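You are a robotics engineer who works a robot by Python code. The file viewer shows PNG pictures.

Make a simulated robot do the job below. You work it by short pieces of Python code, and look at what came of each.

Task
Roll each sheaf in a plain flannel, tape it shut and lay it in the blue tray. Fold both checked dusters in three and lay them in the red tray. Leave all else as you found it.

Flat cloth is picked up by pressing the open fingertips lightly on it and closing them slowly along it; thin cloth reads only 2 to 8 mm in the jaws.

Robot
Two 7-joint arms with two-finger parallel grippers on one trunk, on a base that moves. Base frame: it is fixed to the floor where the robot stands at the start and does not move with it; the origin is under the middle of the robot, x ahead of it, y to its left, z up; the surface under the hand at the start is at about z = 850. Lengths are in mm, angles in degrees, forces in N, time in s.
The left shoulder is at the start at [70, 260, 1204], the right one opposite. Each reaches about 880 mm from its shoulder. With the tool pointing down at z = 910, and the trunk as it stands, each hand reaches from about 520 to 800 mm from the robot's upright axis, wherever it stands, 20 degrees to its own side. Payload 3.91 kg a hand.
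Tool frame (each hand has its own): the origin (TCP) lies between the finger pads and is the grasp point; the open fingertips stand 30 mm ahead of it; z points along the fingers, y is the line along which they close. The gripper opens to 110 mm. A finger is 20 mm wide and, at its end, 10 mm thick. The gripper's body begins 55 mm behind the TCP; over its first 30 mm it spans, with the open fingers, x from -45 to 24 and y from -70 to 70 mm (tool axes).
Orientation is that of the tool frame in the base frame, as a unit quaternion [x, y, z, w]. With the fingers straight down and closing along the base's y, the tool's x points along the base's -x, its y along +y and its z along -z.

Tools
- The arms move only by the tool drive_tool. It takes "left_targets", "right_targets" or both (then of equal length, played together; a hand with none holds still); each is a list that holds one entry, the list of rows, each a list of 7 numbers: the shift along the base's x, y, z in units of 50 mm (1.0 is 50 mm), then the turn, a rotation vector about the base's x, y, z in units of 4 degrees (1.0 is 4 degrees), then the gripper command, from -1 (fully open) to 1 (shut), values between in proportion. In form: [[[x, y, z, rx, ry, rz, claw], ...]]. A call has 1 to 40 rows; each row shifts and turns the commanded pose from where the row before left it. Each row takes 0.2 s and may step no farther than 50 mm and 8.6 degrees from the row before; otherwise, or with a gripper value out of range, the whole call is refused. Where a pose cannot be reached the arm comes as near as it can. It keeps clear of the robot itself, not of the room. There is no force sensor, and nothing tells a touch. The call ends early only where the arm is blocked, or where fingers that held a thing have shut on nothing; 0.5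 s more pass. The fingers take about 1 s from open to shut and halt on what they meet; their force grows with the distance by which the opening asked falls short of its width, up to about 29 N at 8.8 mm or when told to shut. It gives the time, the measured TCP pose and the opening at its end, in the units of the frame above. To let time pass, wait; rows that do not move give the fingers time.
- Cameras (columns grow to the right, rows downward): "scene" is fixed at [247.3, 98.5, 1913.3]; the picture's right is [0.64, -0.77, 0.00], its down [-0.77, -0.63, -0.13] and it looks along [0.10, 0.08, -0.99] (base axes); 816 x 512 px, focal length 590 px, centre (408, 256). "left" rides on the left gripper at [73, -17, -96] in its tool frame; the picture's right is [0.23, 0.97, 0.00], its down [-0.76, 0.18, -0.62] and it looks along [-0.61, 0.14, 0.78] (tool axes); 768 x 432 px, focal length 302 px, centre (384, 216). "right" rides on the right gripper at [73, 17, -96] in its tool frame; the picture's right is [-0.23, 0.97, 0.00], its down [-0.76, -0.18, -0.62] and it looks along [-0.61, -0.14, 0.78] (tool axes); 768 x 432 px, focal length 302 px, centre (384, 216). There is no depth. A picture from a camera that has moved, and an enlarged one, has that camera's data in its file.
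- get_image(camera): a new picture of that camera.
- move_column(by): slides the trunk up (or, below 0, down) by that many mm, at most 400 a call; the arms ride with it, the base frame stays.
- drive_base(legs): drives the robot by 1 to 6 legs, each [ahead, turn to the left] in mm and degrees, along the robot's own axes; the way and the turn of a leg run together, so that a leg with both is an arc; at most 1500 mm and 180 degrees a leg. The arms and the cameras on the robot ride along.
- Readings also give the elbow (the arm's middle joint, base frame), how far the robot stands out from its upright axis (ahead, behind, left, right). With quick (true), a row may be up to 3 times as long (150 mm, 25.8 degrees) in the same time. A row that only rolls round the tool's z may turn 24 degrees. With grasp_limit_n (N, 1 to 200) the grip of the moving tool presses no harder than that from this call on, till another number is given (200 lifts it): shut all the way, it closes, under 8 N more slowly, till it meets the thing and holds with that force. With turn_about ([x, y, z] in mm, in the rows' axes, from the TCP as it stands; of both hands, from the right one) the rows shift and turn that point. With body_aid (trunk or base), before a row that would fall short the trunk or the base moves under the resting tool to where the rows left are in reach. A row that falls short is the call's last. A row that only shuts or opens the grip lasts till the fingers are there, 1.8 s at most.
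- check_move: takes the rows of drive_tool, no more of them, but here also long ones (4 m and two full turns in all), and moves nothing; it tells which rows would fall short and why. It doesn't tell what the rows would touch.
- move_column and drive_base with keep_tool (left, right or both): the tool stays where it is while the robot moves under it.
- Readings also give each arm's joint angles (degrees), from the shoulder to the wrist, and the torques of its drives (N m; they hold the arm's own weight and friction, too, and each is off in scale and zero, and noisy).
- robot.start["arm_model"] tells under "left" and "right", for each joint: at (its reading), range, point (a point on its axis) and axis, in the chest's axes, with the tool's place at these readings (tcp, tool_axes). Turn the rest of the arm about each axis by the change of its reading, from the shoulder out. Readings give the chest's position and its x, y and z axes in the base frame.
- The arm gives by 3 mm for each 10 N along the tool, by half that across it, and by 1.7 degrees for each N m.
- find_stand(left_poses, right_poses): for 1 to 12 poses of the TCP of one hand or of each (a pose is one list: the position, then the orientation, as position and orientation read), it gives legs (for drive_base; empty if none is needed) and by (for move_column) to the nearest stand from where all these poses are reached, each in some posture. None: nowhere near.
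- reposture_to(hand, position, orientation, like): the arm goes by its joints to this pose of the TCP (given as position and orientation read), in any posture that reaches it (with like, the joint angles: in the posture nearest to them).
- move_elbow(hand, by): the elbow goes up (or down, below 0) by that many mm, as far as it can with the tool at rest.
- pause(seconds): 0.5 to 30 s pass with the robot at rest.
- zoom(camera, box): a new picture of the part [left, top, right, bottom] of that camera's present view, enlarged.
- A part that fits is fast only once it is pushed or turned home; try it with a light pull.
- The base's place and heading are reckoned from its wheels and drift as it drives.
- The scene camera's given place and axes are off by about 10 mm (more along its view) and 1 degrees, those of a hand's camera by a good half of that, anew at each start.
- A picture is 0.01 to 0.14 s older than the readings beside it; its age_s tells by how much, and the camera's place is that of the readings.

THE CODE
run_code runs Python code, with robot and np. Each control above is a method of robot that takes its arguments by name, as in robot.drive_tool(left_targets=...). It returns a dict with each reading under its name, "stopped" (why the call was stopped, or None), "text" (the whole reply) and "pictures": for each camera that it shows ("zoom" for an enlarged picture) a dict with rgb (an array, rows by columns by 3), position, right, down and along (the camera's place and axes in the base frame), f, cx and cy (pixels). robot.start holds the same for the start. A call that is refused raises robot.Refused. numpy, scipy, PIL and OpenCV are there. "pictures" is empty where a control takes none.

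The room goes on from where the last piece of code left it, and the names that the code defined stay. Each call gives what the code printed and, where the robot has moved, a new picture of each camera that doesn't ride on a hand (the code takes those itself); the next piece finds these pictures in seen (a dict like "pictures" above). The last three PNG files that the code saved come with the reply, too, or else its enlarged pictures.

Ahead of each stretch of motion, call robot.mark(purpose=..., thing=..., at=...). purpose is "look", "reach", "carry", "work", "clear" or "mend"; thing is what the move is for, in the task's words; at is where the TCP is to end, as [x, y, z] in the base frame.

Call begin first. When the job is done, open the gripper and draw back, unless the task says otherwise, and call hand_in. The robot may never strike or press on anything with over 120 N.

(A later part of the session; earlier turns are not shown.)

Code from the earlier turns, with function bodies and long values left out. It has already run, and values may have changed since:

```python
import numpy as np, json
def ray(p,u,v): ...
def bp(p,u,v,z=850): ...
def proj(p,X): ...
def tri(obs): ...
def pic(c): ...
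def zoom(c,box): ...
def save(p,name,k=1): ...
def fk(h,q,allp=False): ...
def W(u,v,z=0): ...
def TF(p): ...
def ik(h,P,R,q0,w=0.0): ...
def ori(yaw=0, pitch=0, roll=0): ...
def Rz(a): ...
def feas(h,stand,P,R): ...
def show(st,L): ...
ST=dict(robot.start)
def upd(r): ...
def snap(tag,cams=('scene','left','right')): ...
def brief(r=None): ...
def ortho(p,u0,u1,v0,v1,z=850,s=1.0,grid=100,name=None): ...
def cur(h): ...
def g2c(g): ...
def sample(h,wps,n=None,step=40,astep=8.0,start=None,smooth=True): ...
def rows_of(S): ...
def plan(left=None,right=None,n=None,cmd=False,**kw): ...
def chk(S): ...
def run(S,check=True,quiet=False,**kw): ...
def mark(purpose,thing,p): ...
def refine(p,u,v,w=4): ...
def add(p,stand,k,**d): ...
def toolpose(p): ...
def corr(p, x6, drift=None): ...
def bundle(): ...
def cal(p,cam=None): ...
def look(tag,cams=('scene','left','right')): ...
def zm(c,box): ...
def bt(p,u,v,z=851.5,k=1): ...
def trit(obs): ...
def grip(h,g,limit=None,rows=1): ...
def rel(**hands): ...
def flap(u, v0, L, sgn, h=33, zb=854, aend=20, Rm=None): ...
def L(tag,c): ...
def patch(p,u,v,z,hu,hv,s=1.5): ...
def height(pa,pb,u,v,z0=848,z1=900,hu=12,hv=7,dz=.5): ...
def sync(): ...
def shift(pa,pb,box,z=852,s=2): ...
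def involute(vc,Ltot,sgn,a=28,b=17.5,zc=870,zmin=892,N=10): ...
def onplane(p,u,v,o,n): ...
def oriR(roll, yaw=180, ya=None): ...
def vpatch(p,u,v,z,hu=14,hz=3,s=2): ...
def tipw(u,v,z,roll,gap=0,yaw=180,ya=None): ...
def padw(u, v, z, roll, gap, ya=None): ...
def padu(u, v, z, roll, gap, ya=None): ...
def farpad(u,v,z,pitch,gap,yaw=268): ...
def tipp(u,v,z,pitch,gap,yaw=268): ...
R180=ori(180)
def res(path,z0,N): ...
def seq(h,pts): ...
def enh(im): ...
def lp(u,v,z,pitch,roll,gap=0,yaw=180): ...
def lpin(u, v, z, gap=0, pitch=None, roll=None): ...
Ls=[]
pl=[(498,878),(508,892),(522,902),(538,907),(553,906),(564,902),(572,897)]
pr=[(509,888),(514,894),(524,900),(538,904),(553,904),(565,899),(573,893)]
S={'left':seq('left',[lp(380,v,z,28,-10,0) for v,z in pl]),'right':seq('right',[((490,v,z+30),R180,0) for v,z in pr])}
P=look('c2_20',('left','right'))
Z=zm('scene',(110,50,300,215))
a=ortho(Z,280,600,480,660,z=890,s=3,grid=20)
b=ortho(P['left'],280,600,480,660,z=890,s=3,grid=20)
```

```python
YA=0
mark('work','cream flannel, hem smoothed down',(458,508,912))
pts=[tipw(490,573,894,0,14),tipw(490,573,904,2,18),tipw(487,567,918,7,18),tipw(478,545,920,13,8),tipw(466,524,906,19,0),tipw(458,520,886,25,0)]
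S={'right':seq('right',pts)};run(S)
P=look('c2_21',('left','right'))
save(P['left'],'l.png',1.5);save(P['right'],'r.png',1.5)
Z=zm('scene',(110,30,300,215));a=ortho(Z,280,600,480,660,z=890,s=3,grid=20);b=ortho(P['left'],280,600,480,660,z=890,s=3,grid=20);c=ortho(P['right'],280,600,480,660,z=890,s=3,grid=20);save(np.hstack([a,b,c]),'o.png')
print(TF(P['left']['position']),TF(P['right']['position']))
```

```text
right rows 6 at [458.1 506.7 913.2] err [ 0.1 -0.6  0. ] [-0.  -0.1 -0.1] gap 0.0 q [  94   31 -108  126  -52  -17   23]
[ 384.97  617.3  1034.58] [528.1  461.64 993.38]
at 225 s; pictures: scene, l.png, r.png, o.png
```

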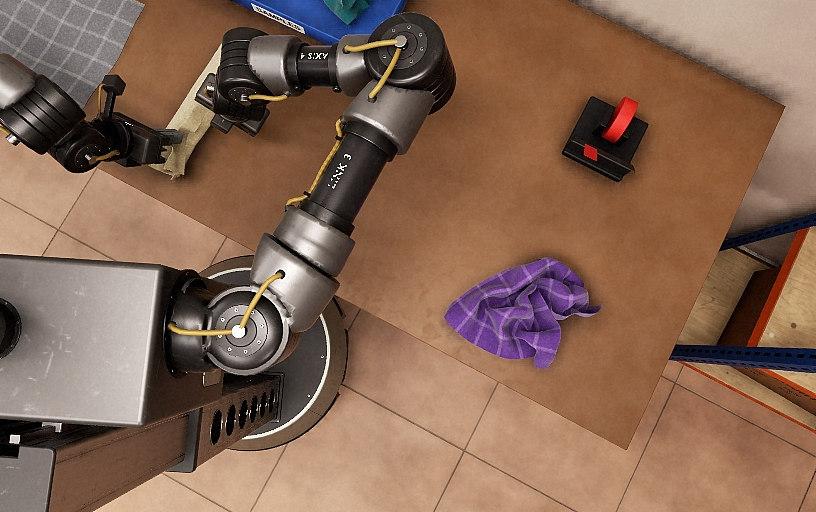

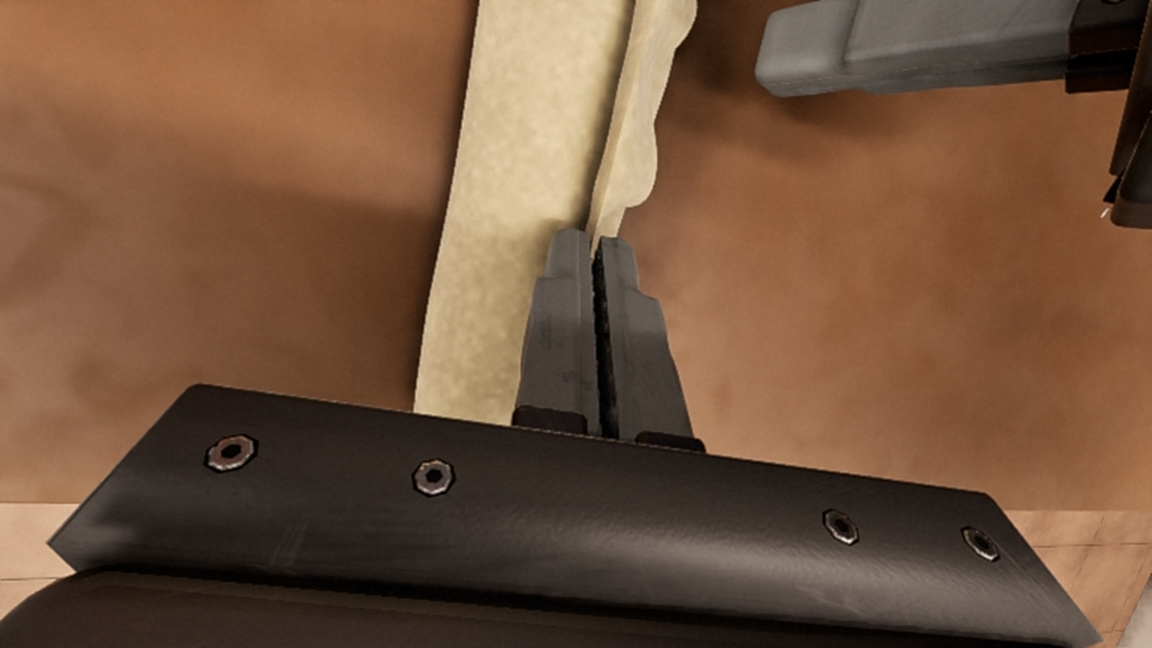

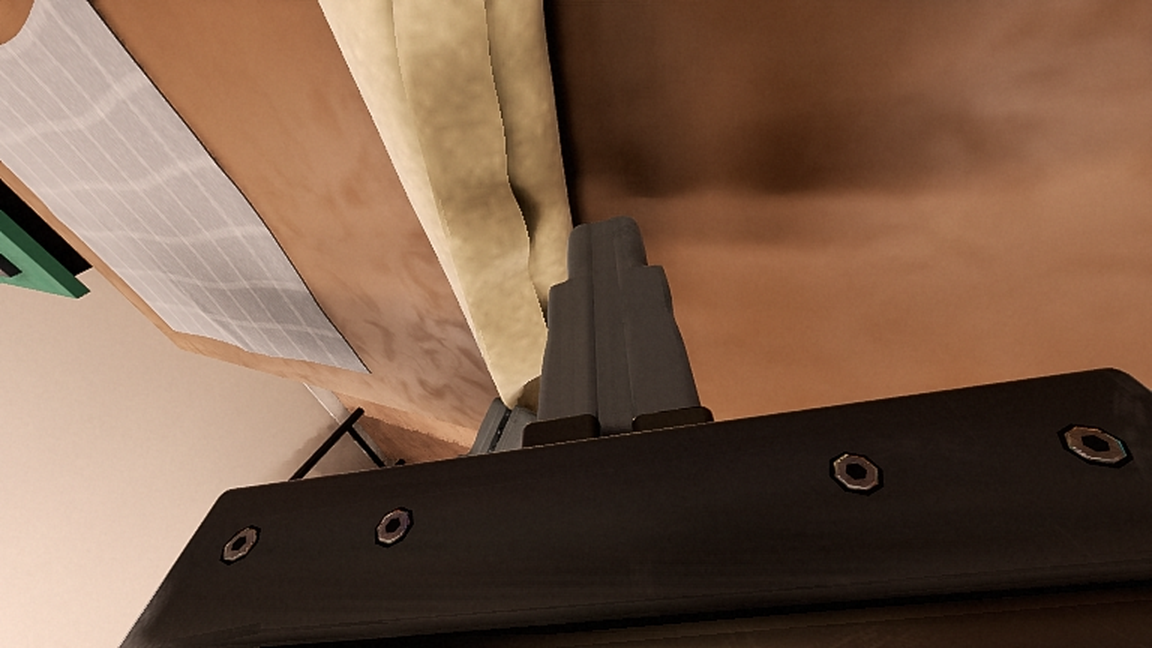

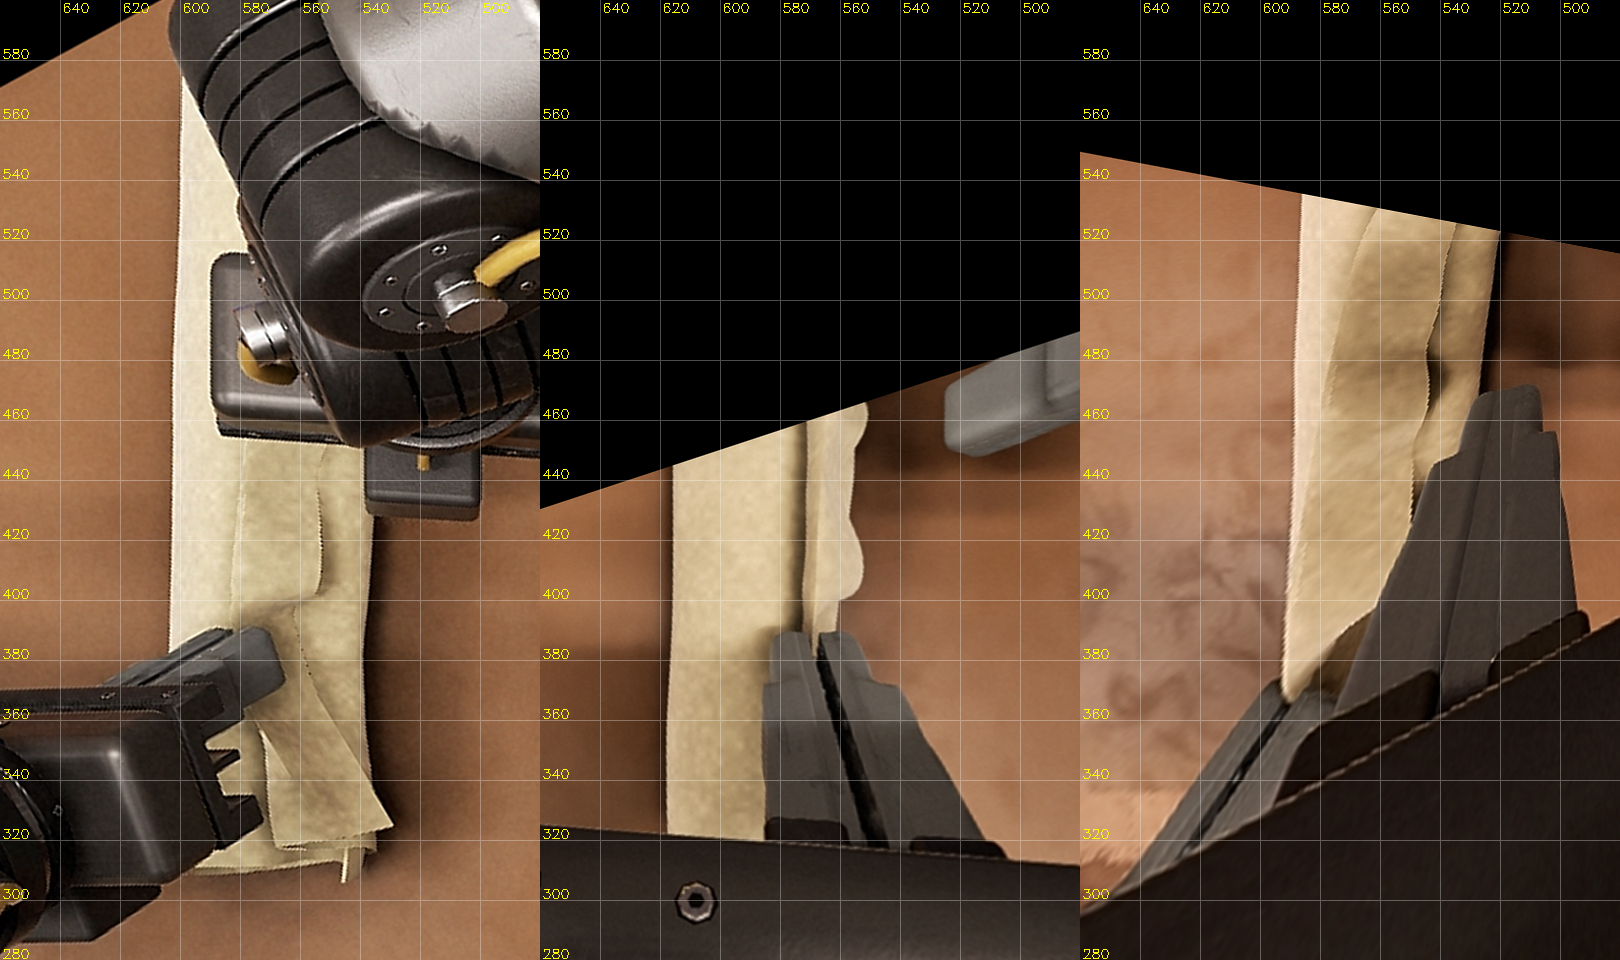

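```python
def hug(u,th,roll,vc,a,b,zc,c=0,gap=0):
    """shut tips just touching the oval where its normal points th degrees from up (+ = to the left)"""
    n=np.array([np.sin(np.radians(th)),np.cos(np.radians(th))])
    E=np.array([a*a*n[0],b*b*n[1]])/np.hypot(a*n[0],b*n[1])+[vc,zc]
    za=np.array([np.sin(np.radians(roll)),-np.cos(np.radians(roll))]);ya=np.array([np.cos(np.radians(roll)),np.sin(np.radians(roll))])
    cs=[-5*za+s*5*ya for s in(-1,1)];w=1/(1+np.exp(-(cs[0]-cs[1])@n/1.0));ck=cs[1]*w+cs[0]*(1-w)
    t=E+n*(5+c)-ck;return t
T=[hug(468,th,25,581,33,20,871.5,c) for th,c in[(-85,1.5),(-60,1),(-40,.5),(-27,0),(-22,0),(-12,0),(0,0),(10,-.5)]]
print(np.round(T,1))
pts=[tipw(466,530,872,25)]+[tipw(468,v,z,25) for v,z in T]
S={'right':seq('right',pts)};run(S)
P=look('c2_22',('left','right'))
save(P['left'],'l.png',1.5);save(P['right'],'r.png',1.5)
Z=zm('scene',(110,30,300,215));a=ortho(Z,280,600,480,660,z=890,s=3,grid=20);b=ortho(P['left'],280,600,480,660,z=890,s=3,grid=20);c=ortho(P['right'],280,600,480,660,z=890,s=3,grid=20);save(np.hstack([a,b,c]),'o.png')
print(TF(P['left']['position']),TF(P['right']['position']))
```

```text
[[539.2 866.5]
 [542.3 874.5]
 [548.9 881.1]
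 [558.8 886.4]
 [564.1 888.8]
 [574.8 892.4]
 [587.5 894. ]
 [597.6 892.7]]
right rows 9 at [468.1 585.2 920.7] err [0.1 0.3 0.8] [-0.1 -0.1 -0.1] gap 0.0 q [  94   20 -106  113  -53  -12   24]
[ 385.32  617.03 1034.58] [ 538.66  539.61 1000.67]
at 227 s; pictures: scene, l.png, r.png, o.png
```

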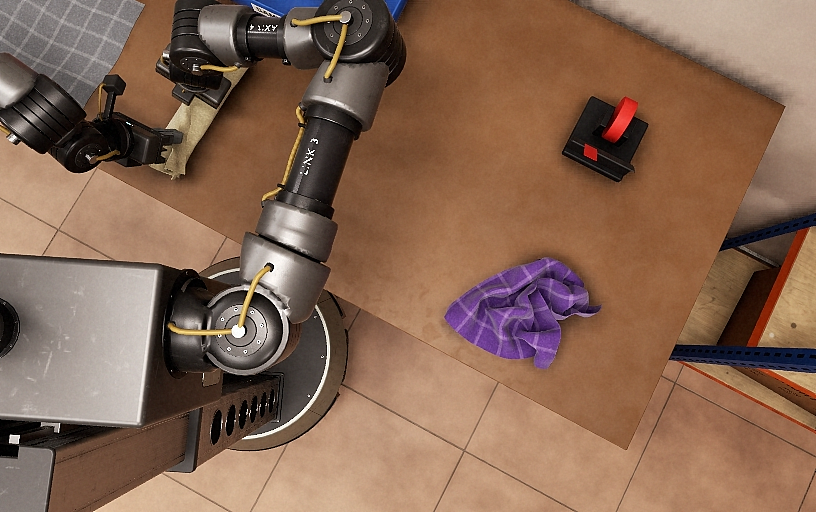

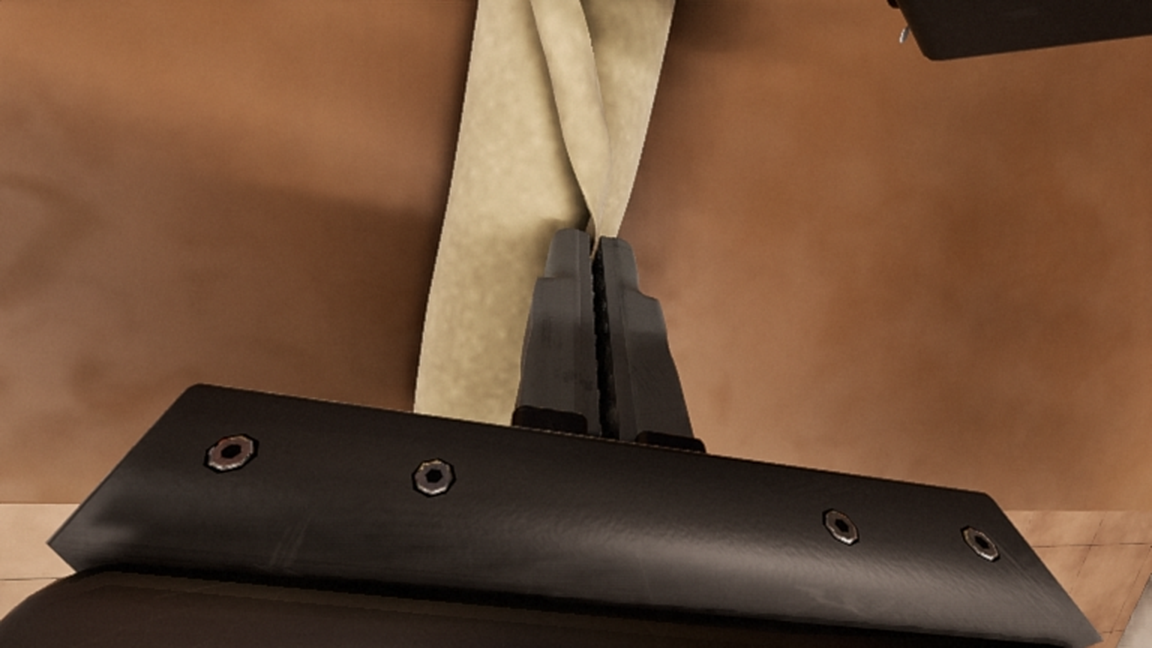

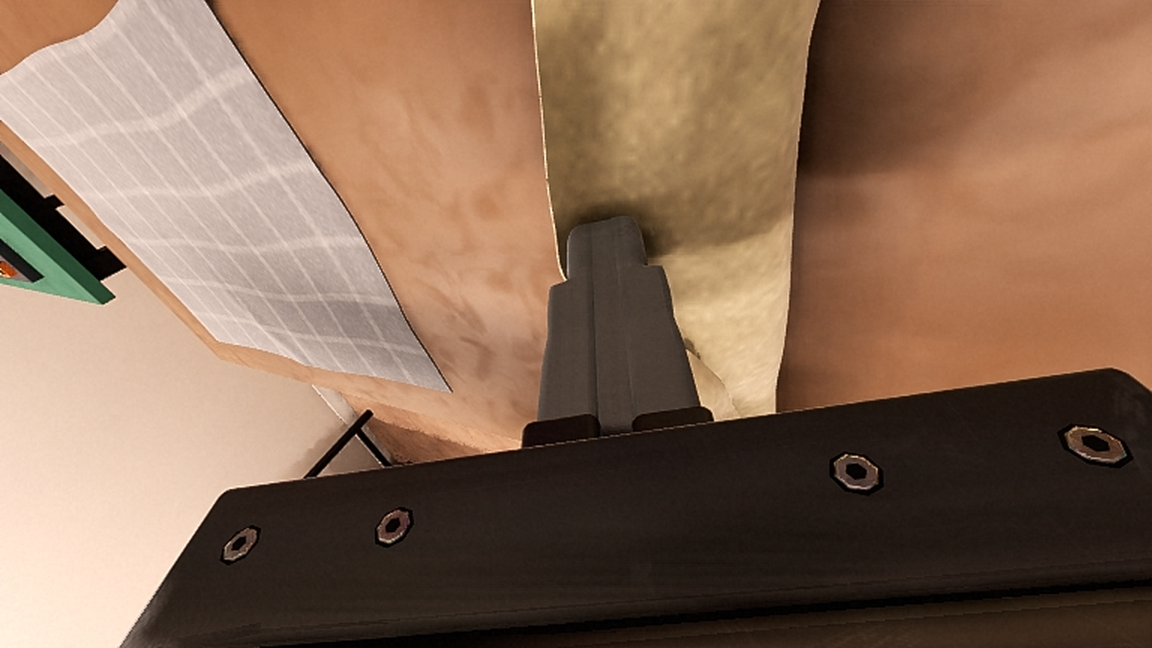

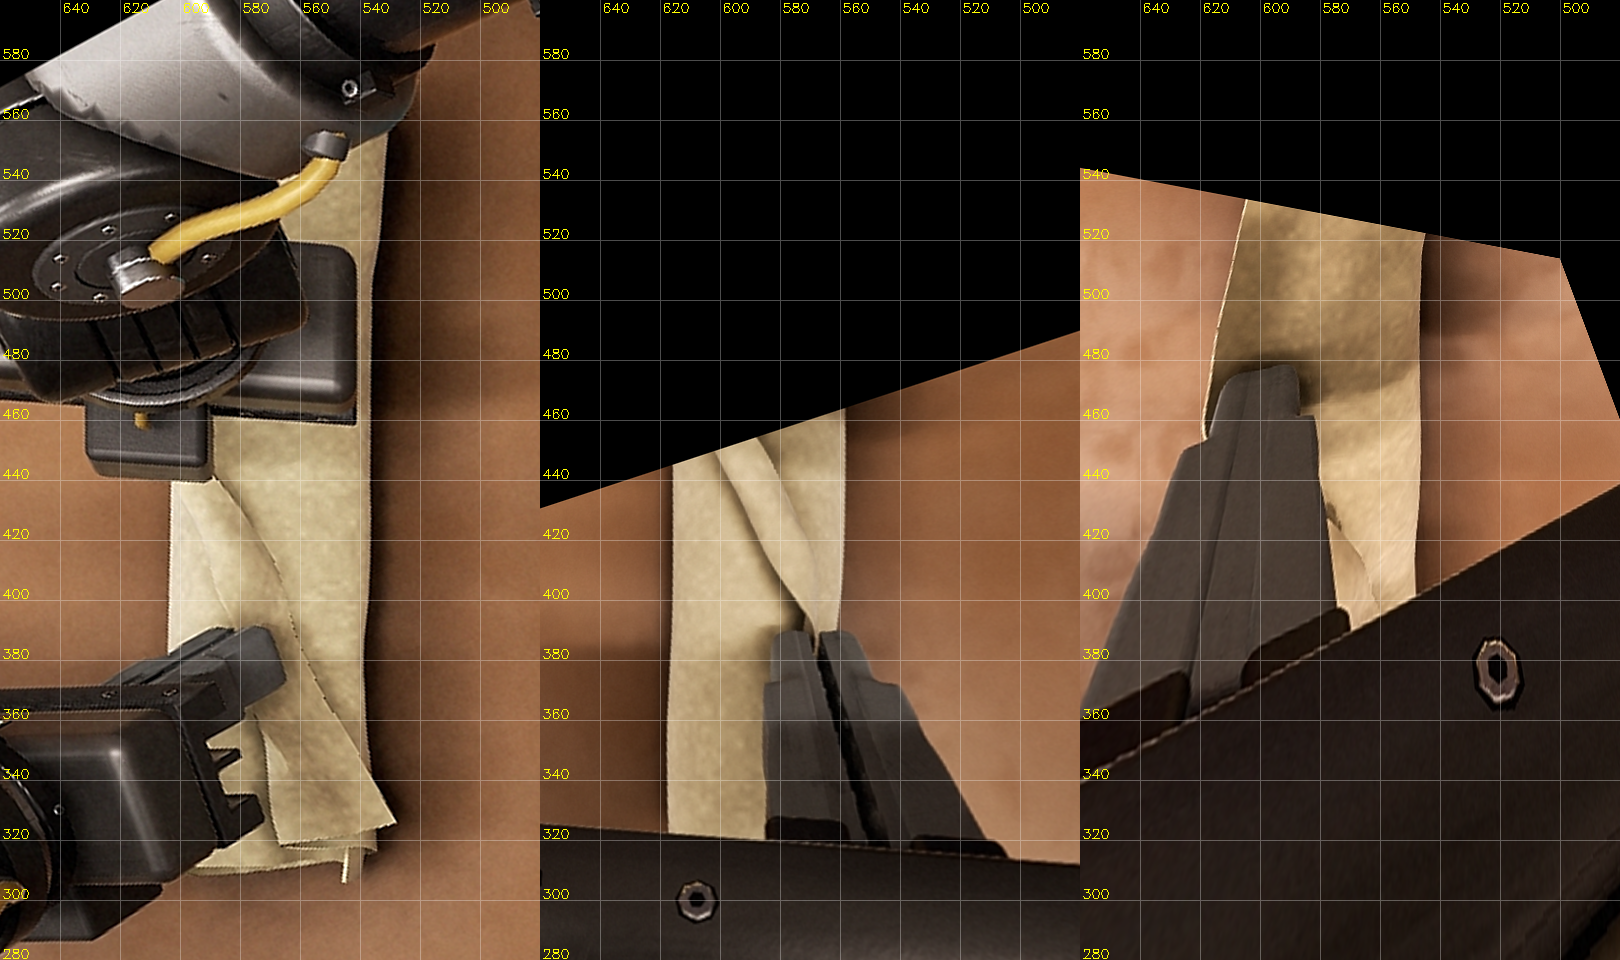

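```python
mark('work','cream flannel, hem smoothed down',(366,606,922))
pts=[lp(380,574,897,28,-5,10),lp(380,579,897,28,0,20),lp(380,586,896.5,28,0,22),lp(380,596,896,28,0,22),lp(380,607,895,28,0,22)]
S={'left':seq('left',pts)};run(S)
def views(tag,z=890,box=(280,600,480,660)):
    global P,Z
    P=look(tag,('left','right'));save(P['left'],'l.png',1.5);save(P['right'],'r.png',1.5)
    Z=zm('scene',(110,30,300,215))
    save(np.hstack([ortho(p,*box,z=z,s=2.8,grid=20) for p in(Z,P['left'],P['right'])]),'o.png')
    print(TF(P['left']['position']).round(),TF(P['right']['position']).round())
views('c2_23')
```

```text
left rows 5 at [365.8 607.1 921.9] err [-0.1  0.1  0.4] [-0.2 -0.1  0.1] gap 23.0 q [ 105   -3 -117  132  -68  -34   18]
[ 385.  627. 1039.] [ 539.  539. 1000.]
at 229 s; pictures: scene, l.png, r.png, o.png
```

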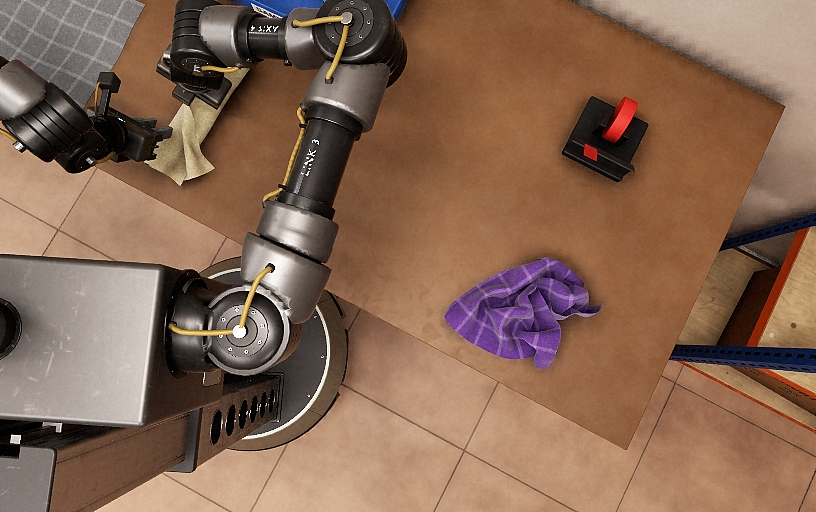

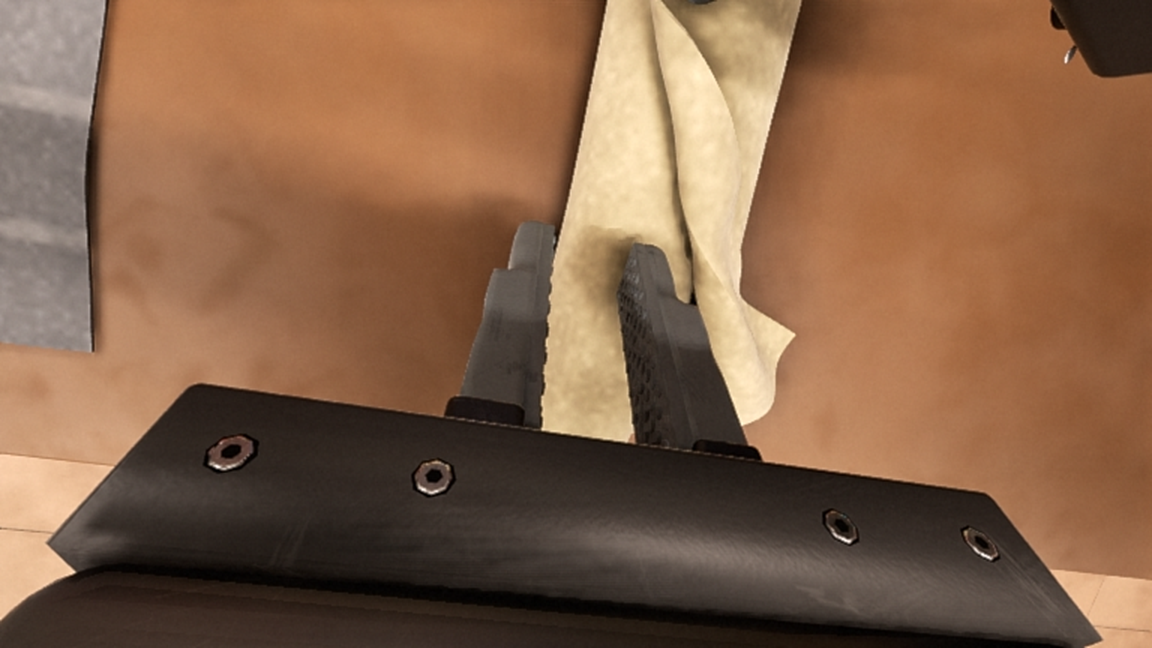

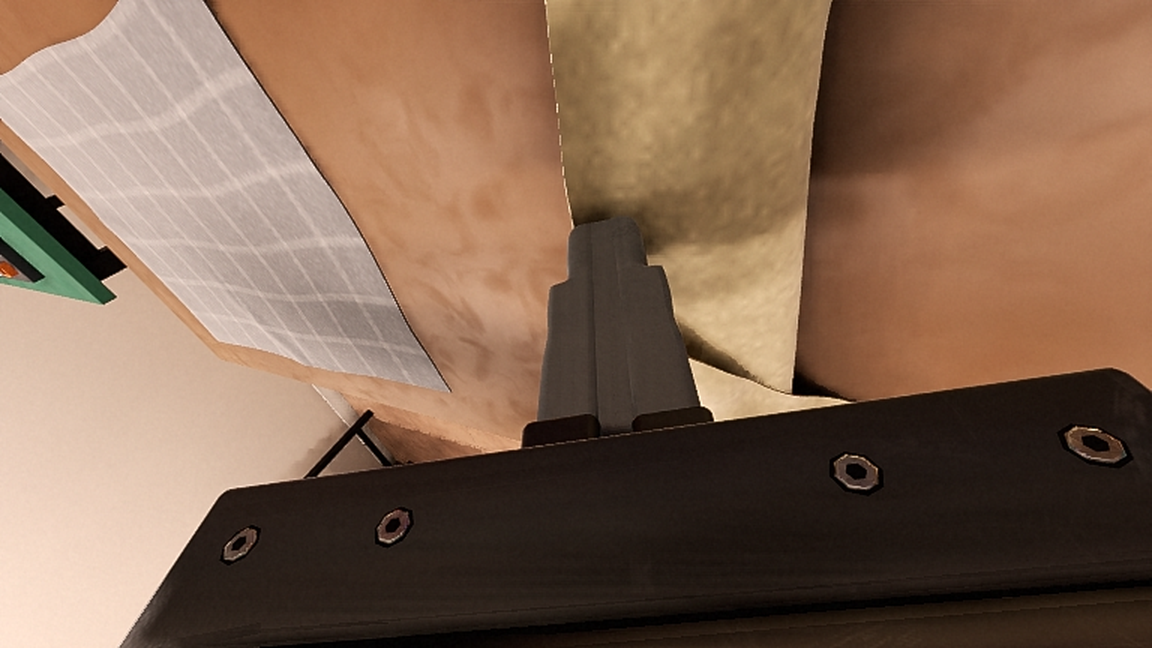

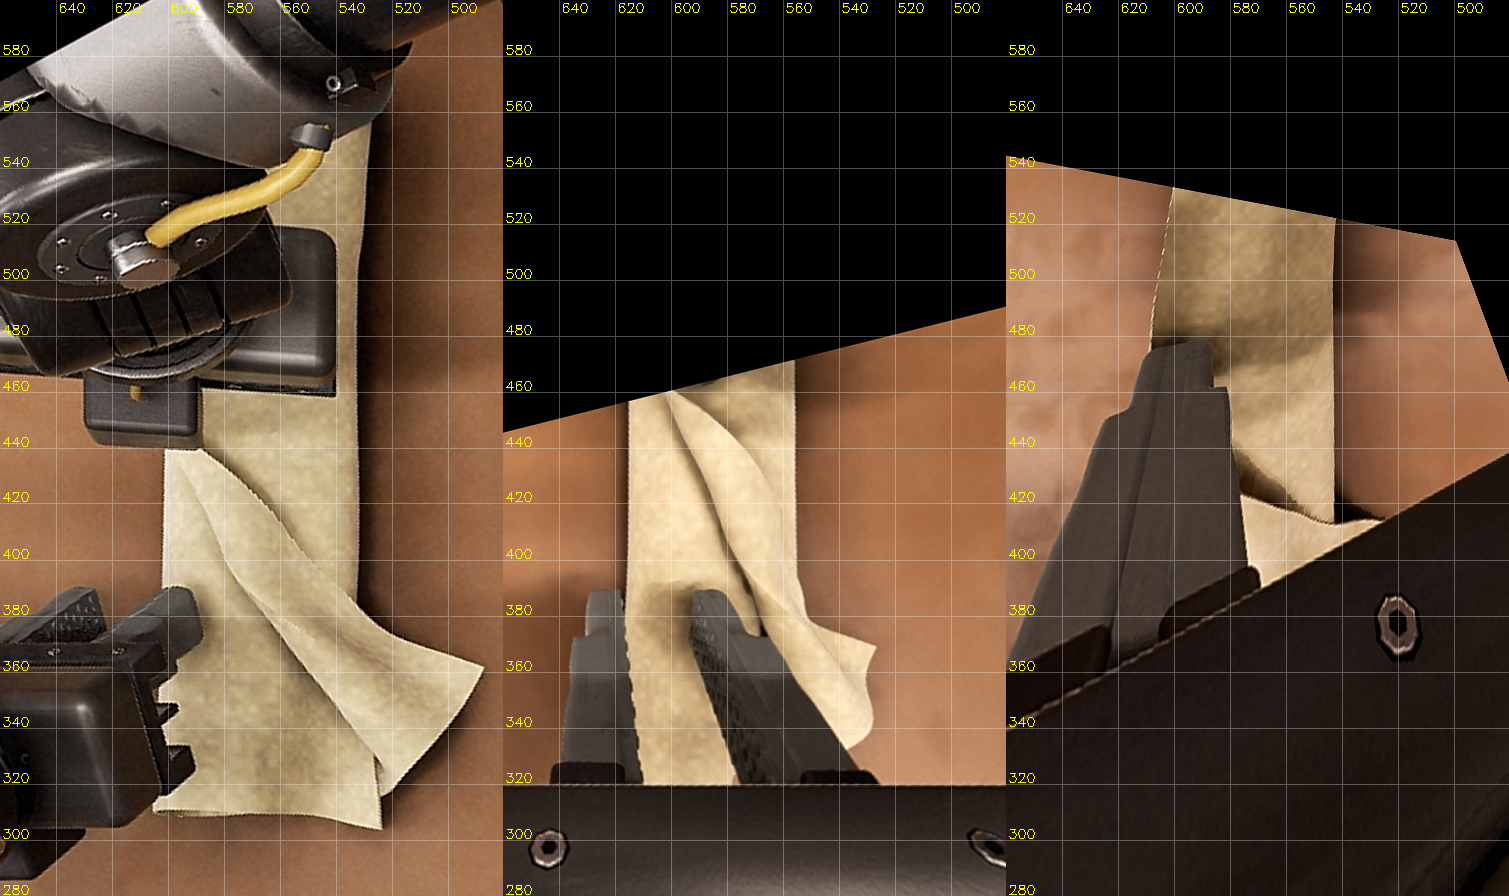

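```python
LR=-50
def lside(u,v,z,gap=0,roll=None):
    "left hand leaning left, closing along u; (u = middle between the pads, v,z = lowest corner of the tips)"
    R=ori(270,0,LR if roll is None else roll);xs=R[:,0]*-np.sign(R[2,0])
    return (np.array([u,v,z],float)-30*R[:,2]-9.3*xs,R,gap)
show((7,416,24.9,1203),[('a','left')+lside(497,592,888)[:2],('b','left')+lside(450,592,888)[:2],('c','left')+lside(380,592,888)[:2],('z','right')+tipw(335,597,892,25)[:2]])
S=plan(left=[lp(385,625,925,24,-8,16,192),lp(440,650,935,10,-32,6,238),lside(497,618,910),lside(497,594,897)],cmd=True)
print(len(S['left']),chk(S))
```

```text
stand (7, 416, 24.9, 1203)
  a                l  28 [ 78  15 -88  74 -56  30  40] [ 266  894 1126]
  b                l  29 [ 75  21 -86  88 -55  24  45] [ 235  927 1112]
  c                l  30 [ 71  29 -83 106 -54  16  51] [ 192  962 1095]
  z                r  14 [  93    7 -103  130  -63  -26   52] [ 531  352 1215]
17 every row is in reach
at 229 s; pictures: scene
```

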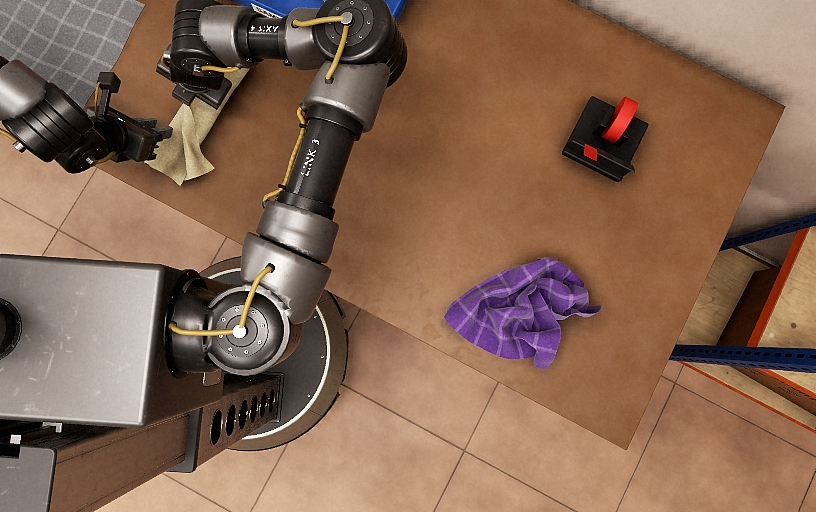

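```python
mark('reach','cream flannel, to pin its flap',(497,608,915))
S=plan(left=[lp(385,625,925,24,-8,16,192),lp(440,650,935,10,-32,6,238),lside(500,622,922),lside(500,592,904),lside(500,591,893)],cmd=True)
print(len(S['left']),chk(S));run(S)
views('c2_24')
```

```text
17 every row is in reach
left rows 16 at [500.7 607.5 919.8] err [ 0.7 -0.5  0.4] [ 0.1  0.3 -0.1] gap 0.0 q [ 83  15 -97  77 -46  34  46]
[481. 726. 926.] [ 538.  540. 1001.]
at 233 s; pictures: scene, l.png, r.png, o.png
```

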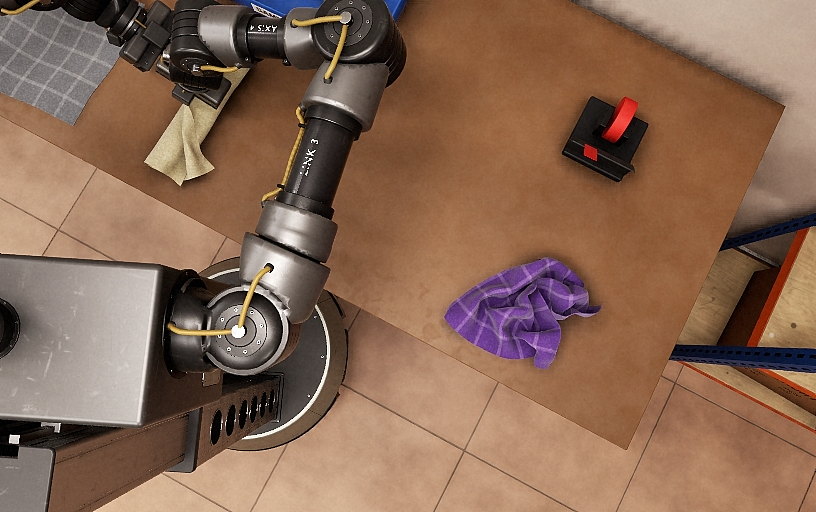

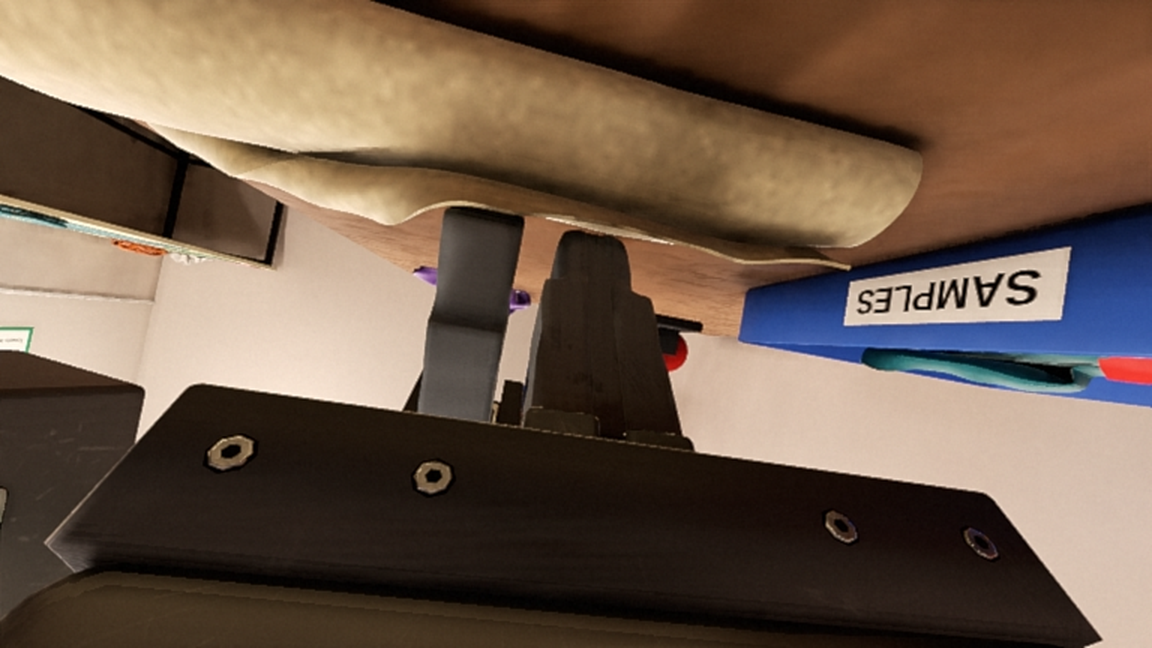

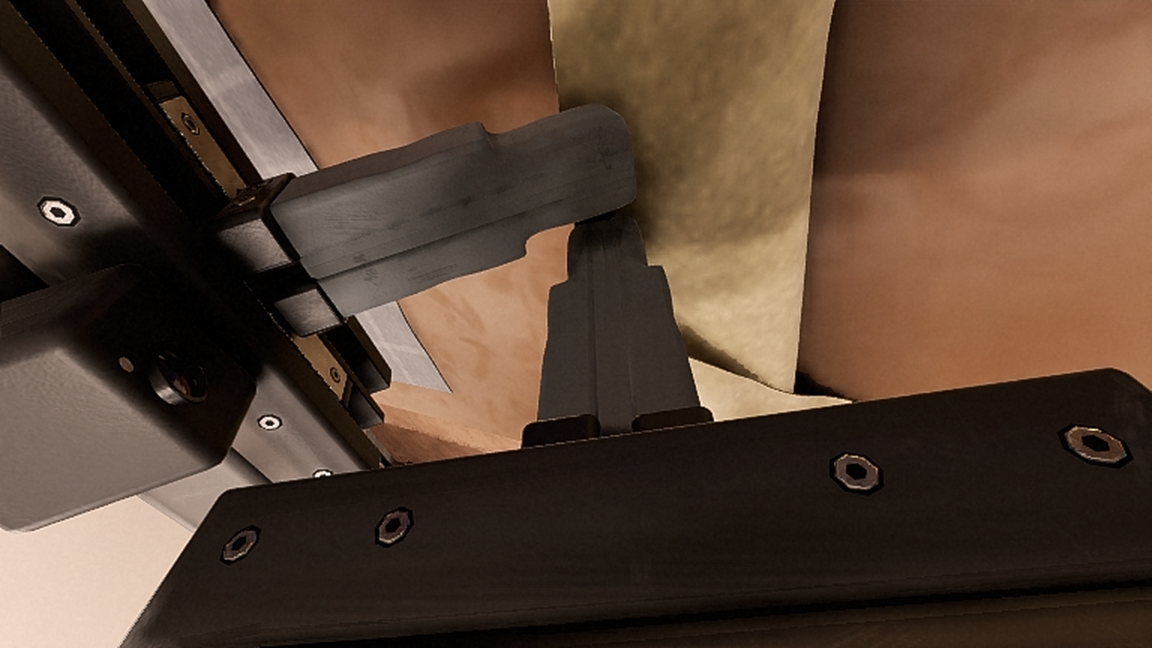

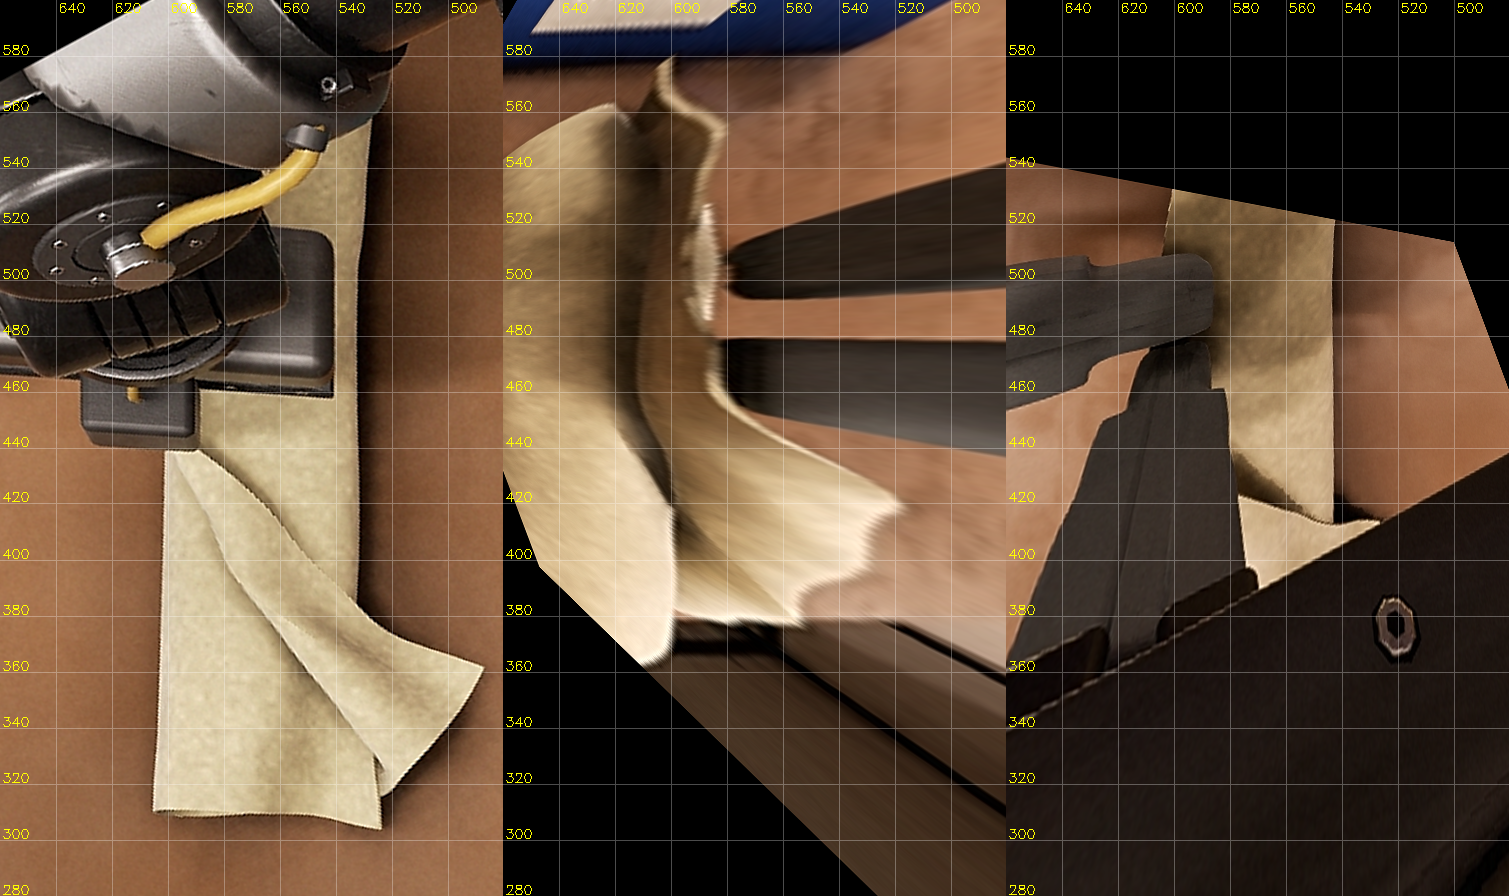

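```python
mark('work','cream flannel, flap pinned',(500,610,912))
S=plan(left=[lside(500,593,885)],n=2,cmd=True);run(S)
mark('mend','cream flannel, near end of the flap',(330,586,917))
pts=[(462,588,899),(450,562,900),(432,534,890),(413,530,870),(401,538.5,866.5),(396,542,874.5),(391,548.5,881),(385,558.5,886.5),(378,572,891.5),(369,586,894),(357,596,893),(343,599,891.5),(330,599,890)]
S={'right':seq('right',[tipw(*p,25) for p in pts])};run(S)
views('c2_25');brief()
```

```text
left rows 2 at [500.4 610.1 912. ] err [0.4 0.1 0.6] [ 0.1  0.2 -0. ] gap 0.0 q [ 82  15 -98  76 -46  34  45]
right rows 13 at [329.7 586.8 917.9] err [-0.3  0.5  0.7] [-0.1 -0.1 -0.1] gap 0.0 q [  97    5 -107  130  -59  -26   55]
[481. 728. 918.] [400. 541. 998.]
t 236.5 stopped None base [-76.2, 409.5, 36.4] chest 1199.4
  left uvz [500.  610.5 912. ] gap 0.0 q [ 82  15 -98  76 -46  34  46]
  right uvz [329.7 586.8 917.9] gap 0.0 q [  97    5 -107  130  -59  -26   55]
at 237 s; pictures: scene, l.png, r.png, o.png
```

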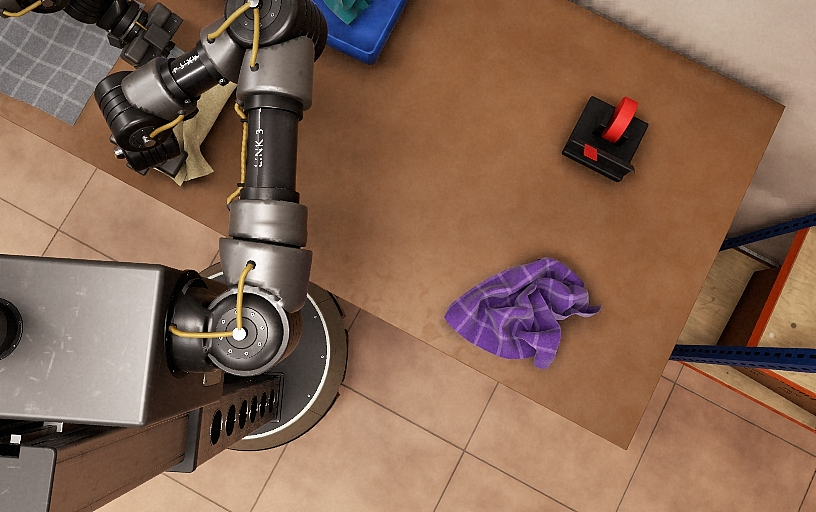

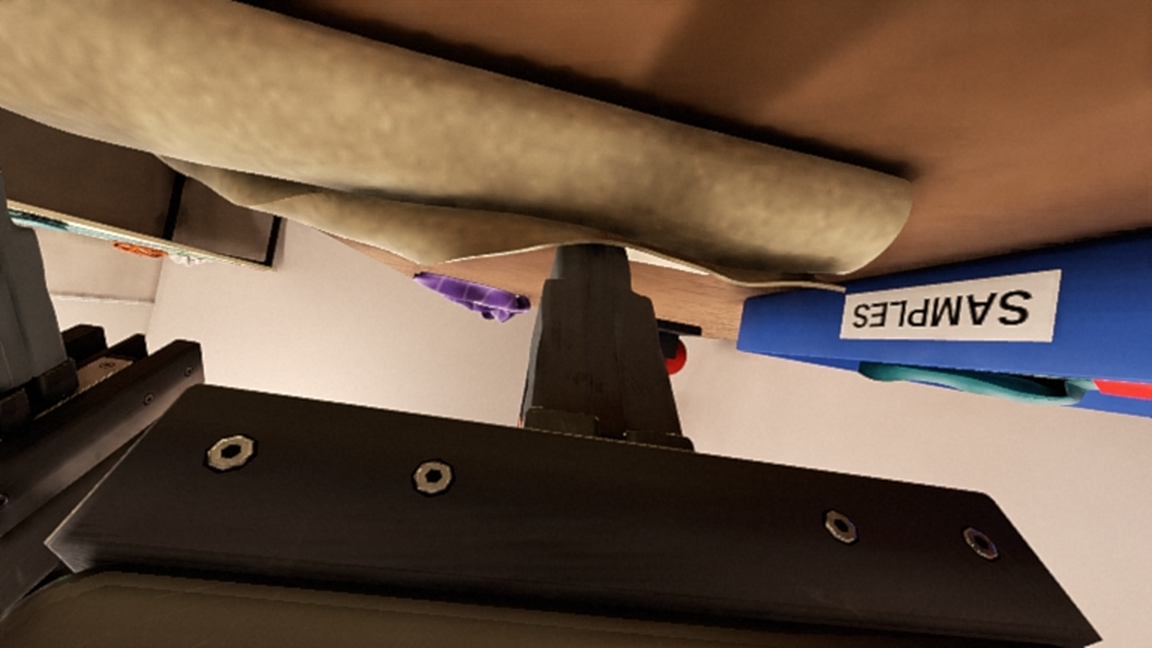

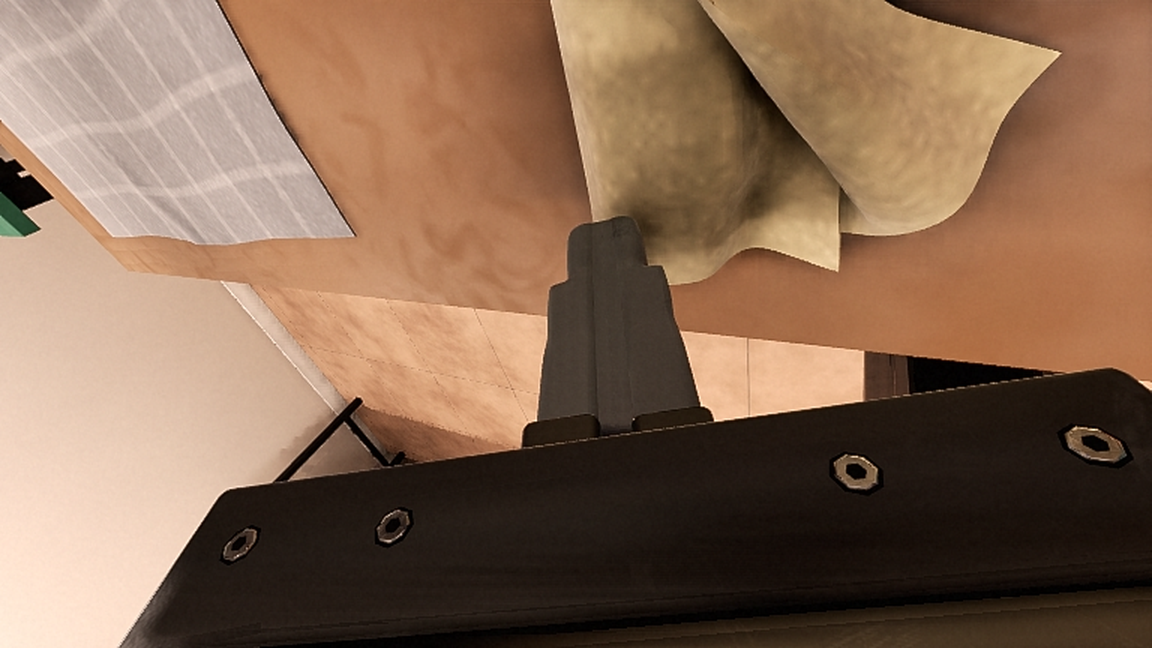

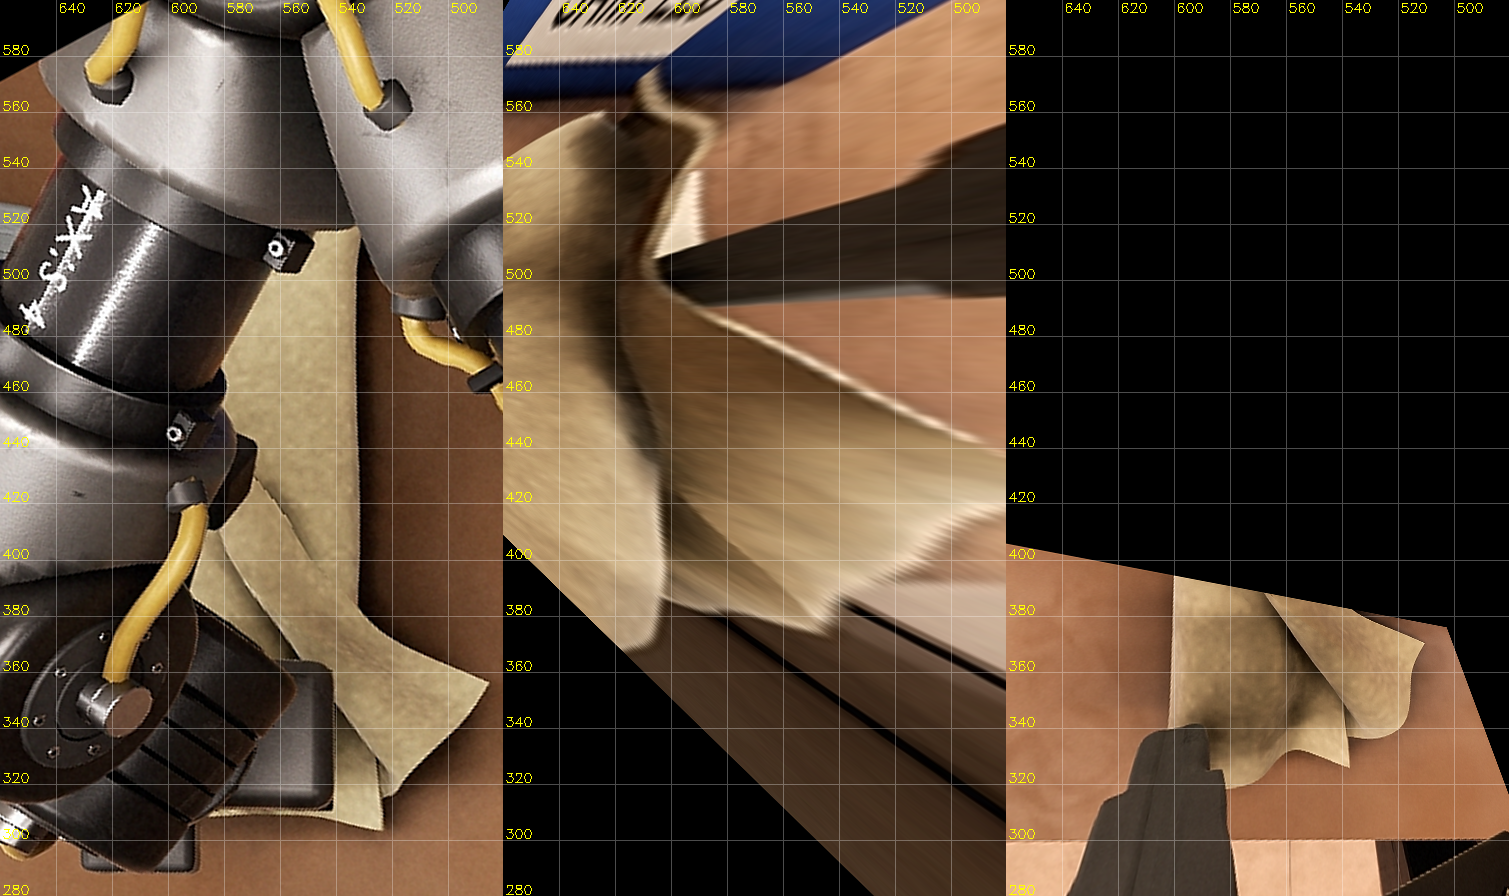

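```python
a=ortho(Z,295,420,480,600,z=874,s=5,grid=10);b=ortho(P['right'],295,420,480,600,z=874,s=5,grid=10);c=ortho(L('c2_23','left'),295,420,480,600,z=874,s=5,grid=10)
save(np.hstack([a,b,c]),'o.png')
for u,v in[(350,520),(355,530),(345,530),(365,535),(365,525),(375,545),(355,512),(340,520)]:print(u,v,height(Z,P['right'],u,v,hu=7,hv=6))
show((7,416,24.9,1203),[('p','right',(352,521,889),ori(219)),('q','right')+tipw(338,585,890,15,0,190)[:2]])
```

```text
350 520 (857.0, 0.5)
355 530 (882.0, 0.34)
345 530 (885.5, 0.54)
365 535 (857.0, 0.44)
365 525 (848.0, 0.84)
375 545 (888.0, 0.45)
355 512 (856.0, 0.59)
340 520 (877.0, 0.33)
stand (7, 416, 24.9, 1203)
  p                r  16 [  98    2 -111  124  -68   -5   15] [ 516  381 1245]
  q                r  18 [  98    3 -105  126  -65  -15   45] [ 518  377 1247]
at 237 s; pictures: o.png
```

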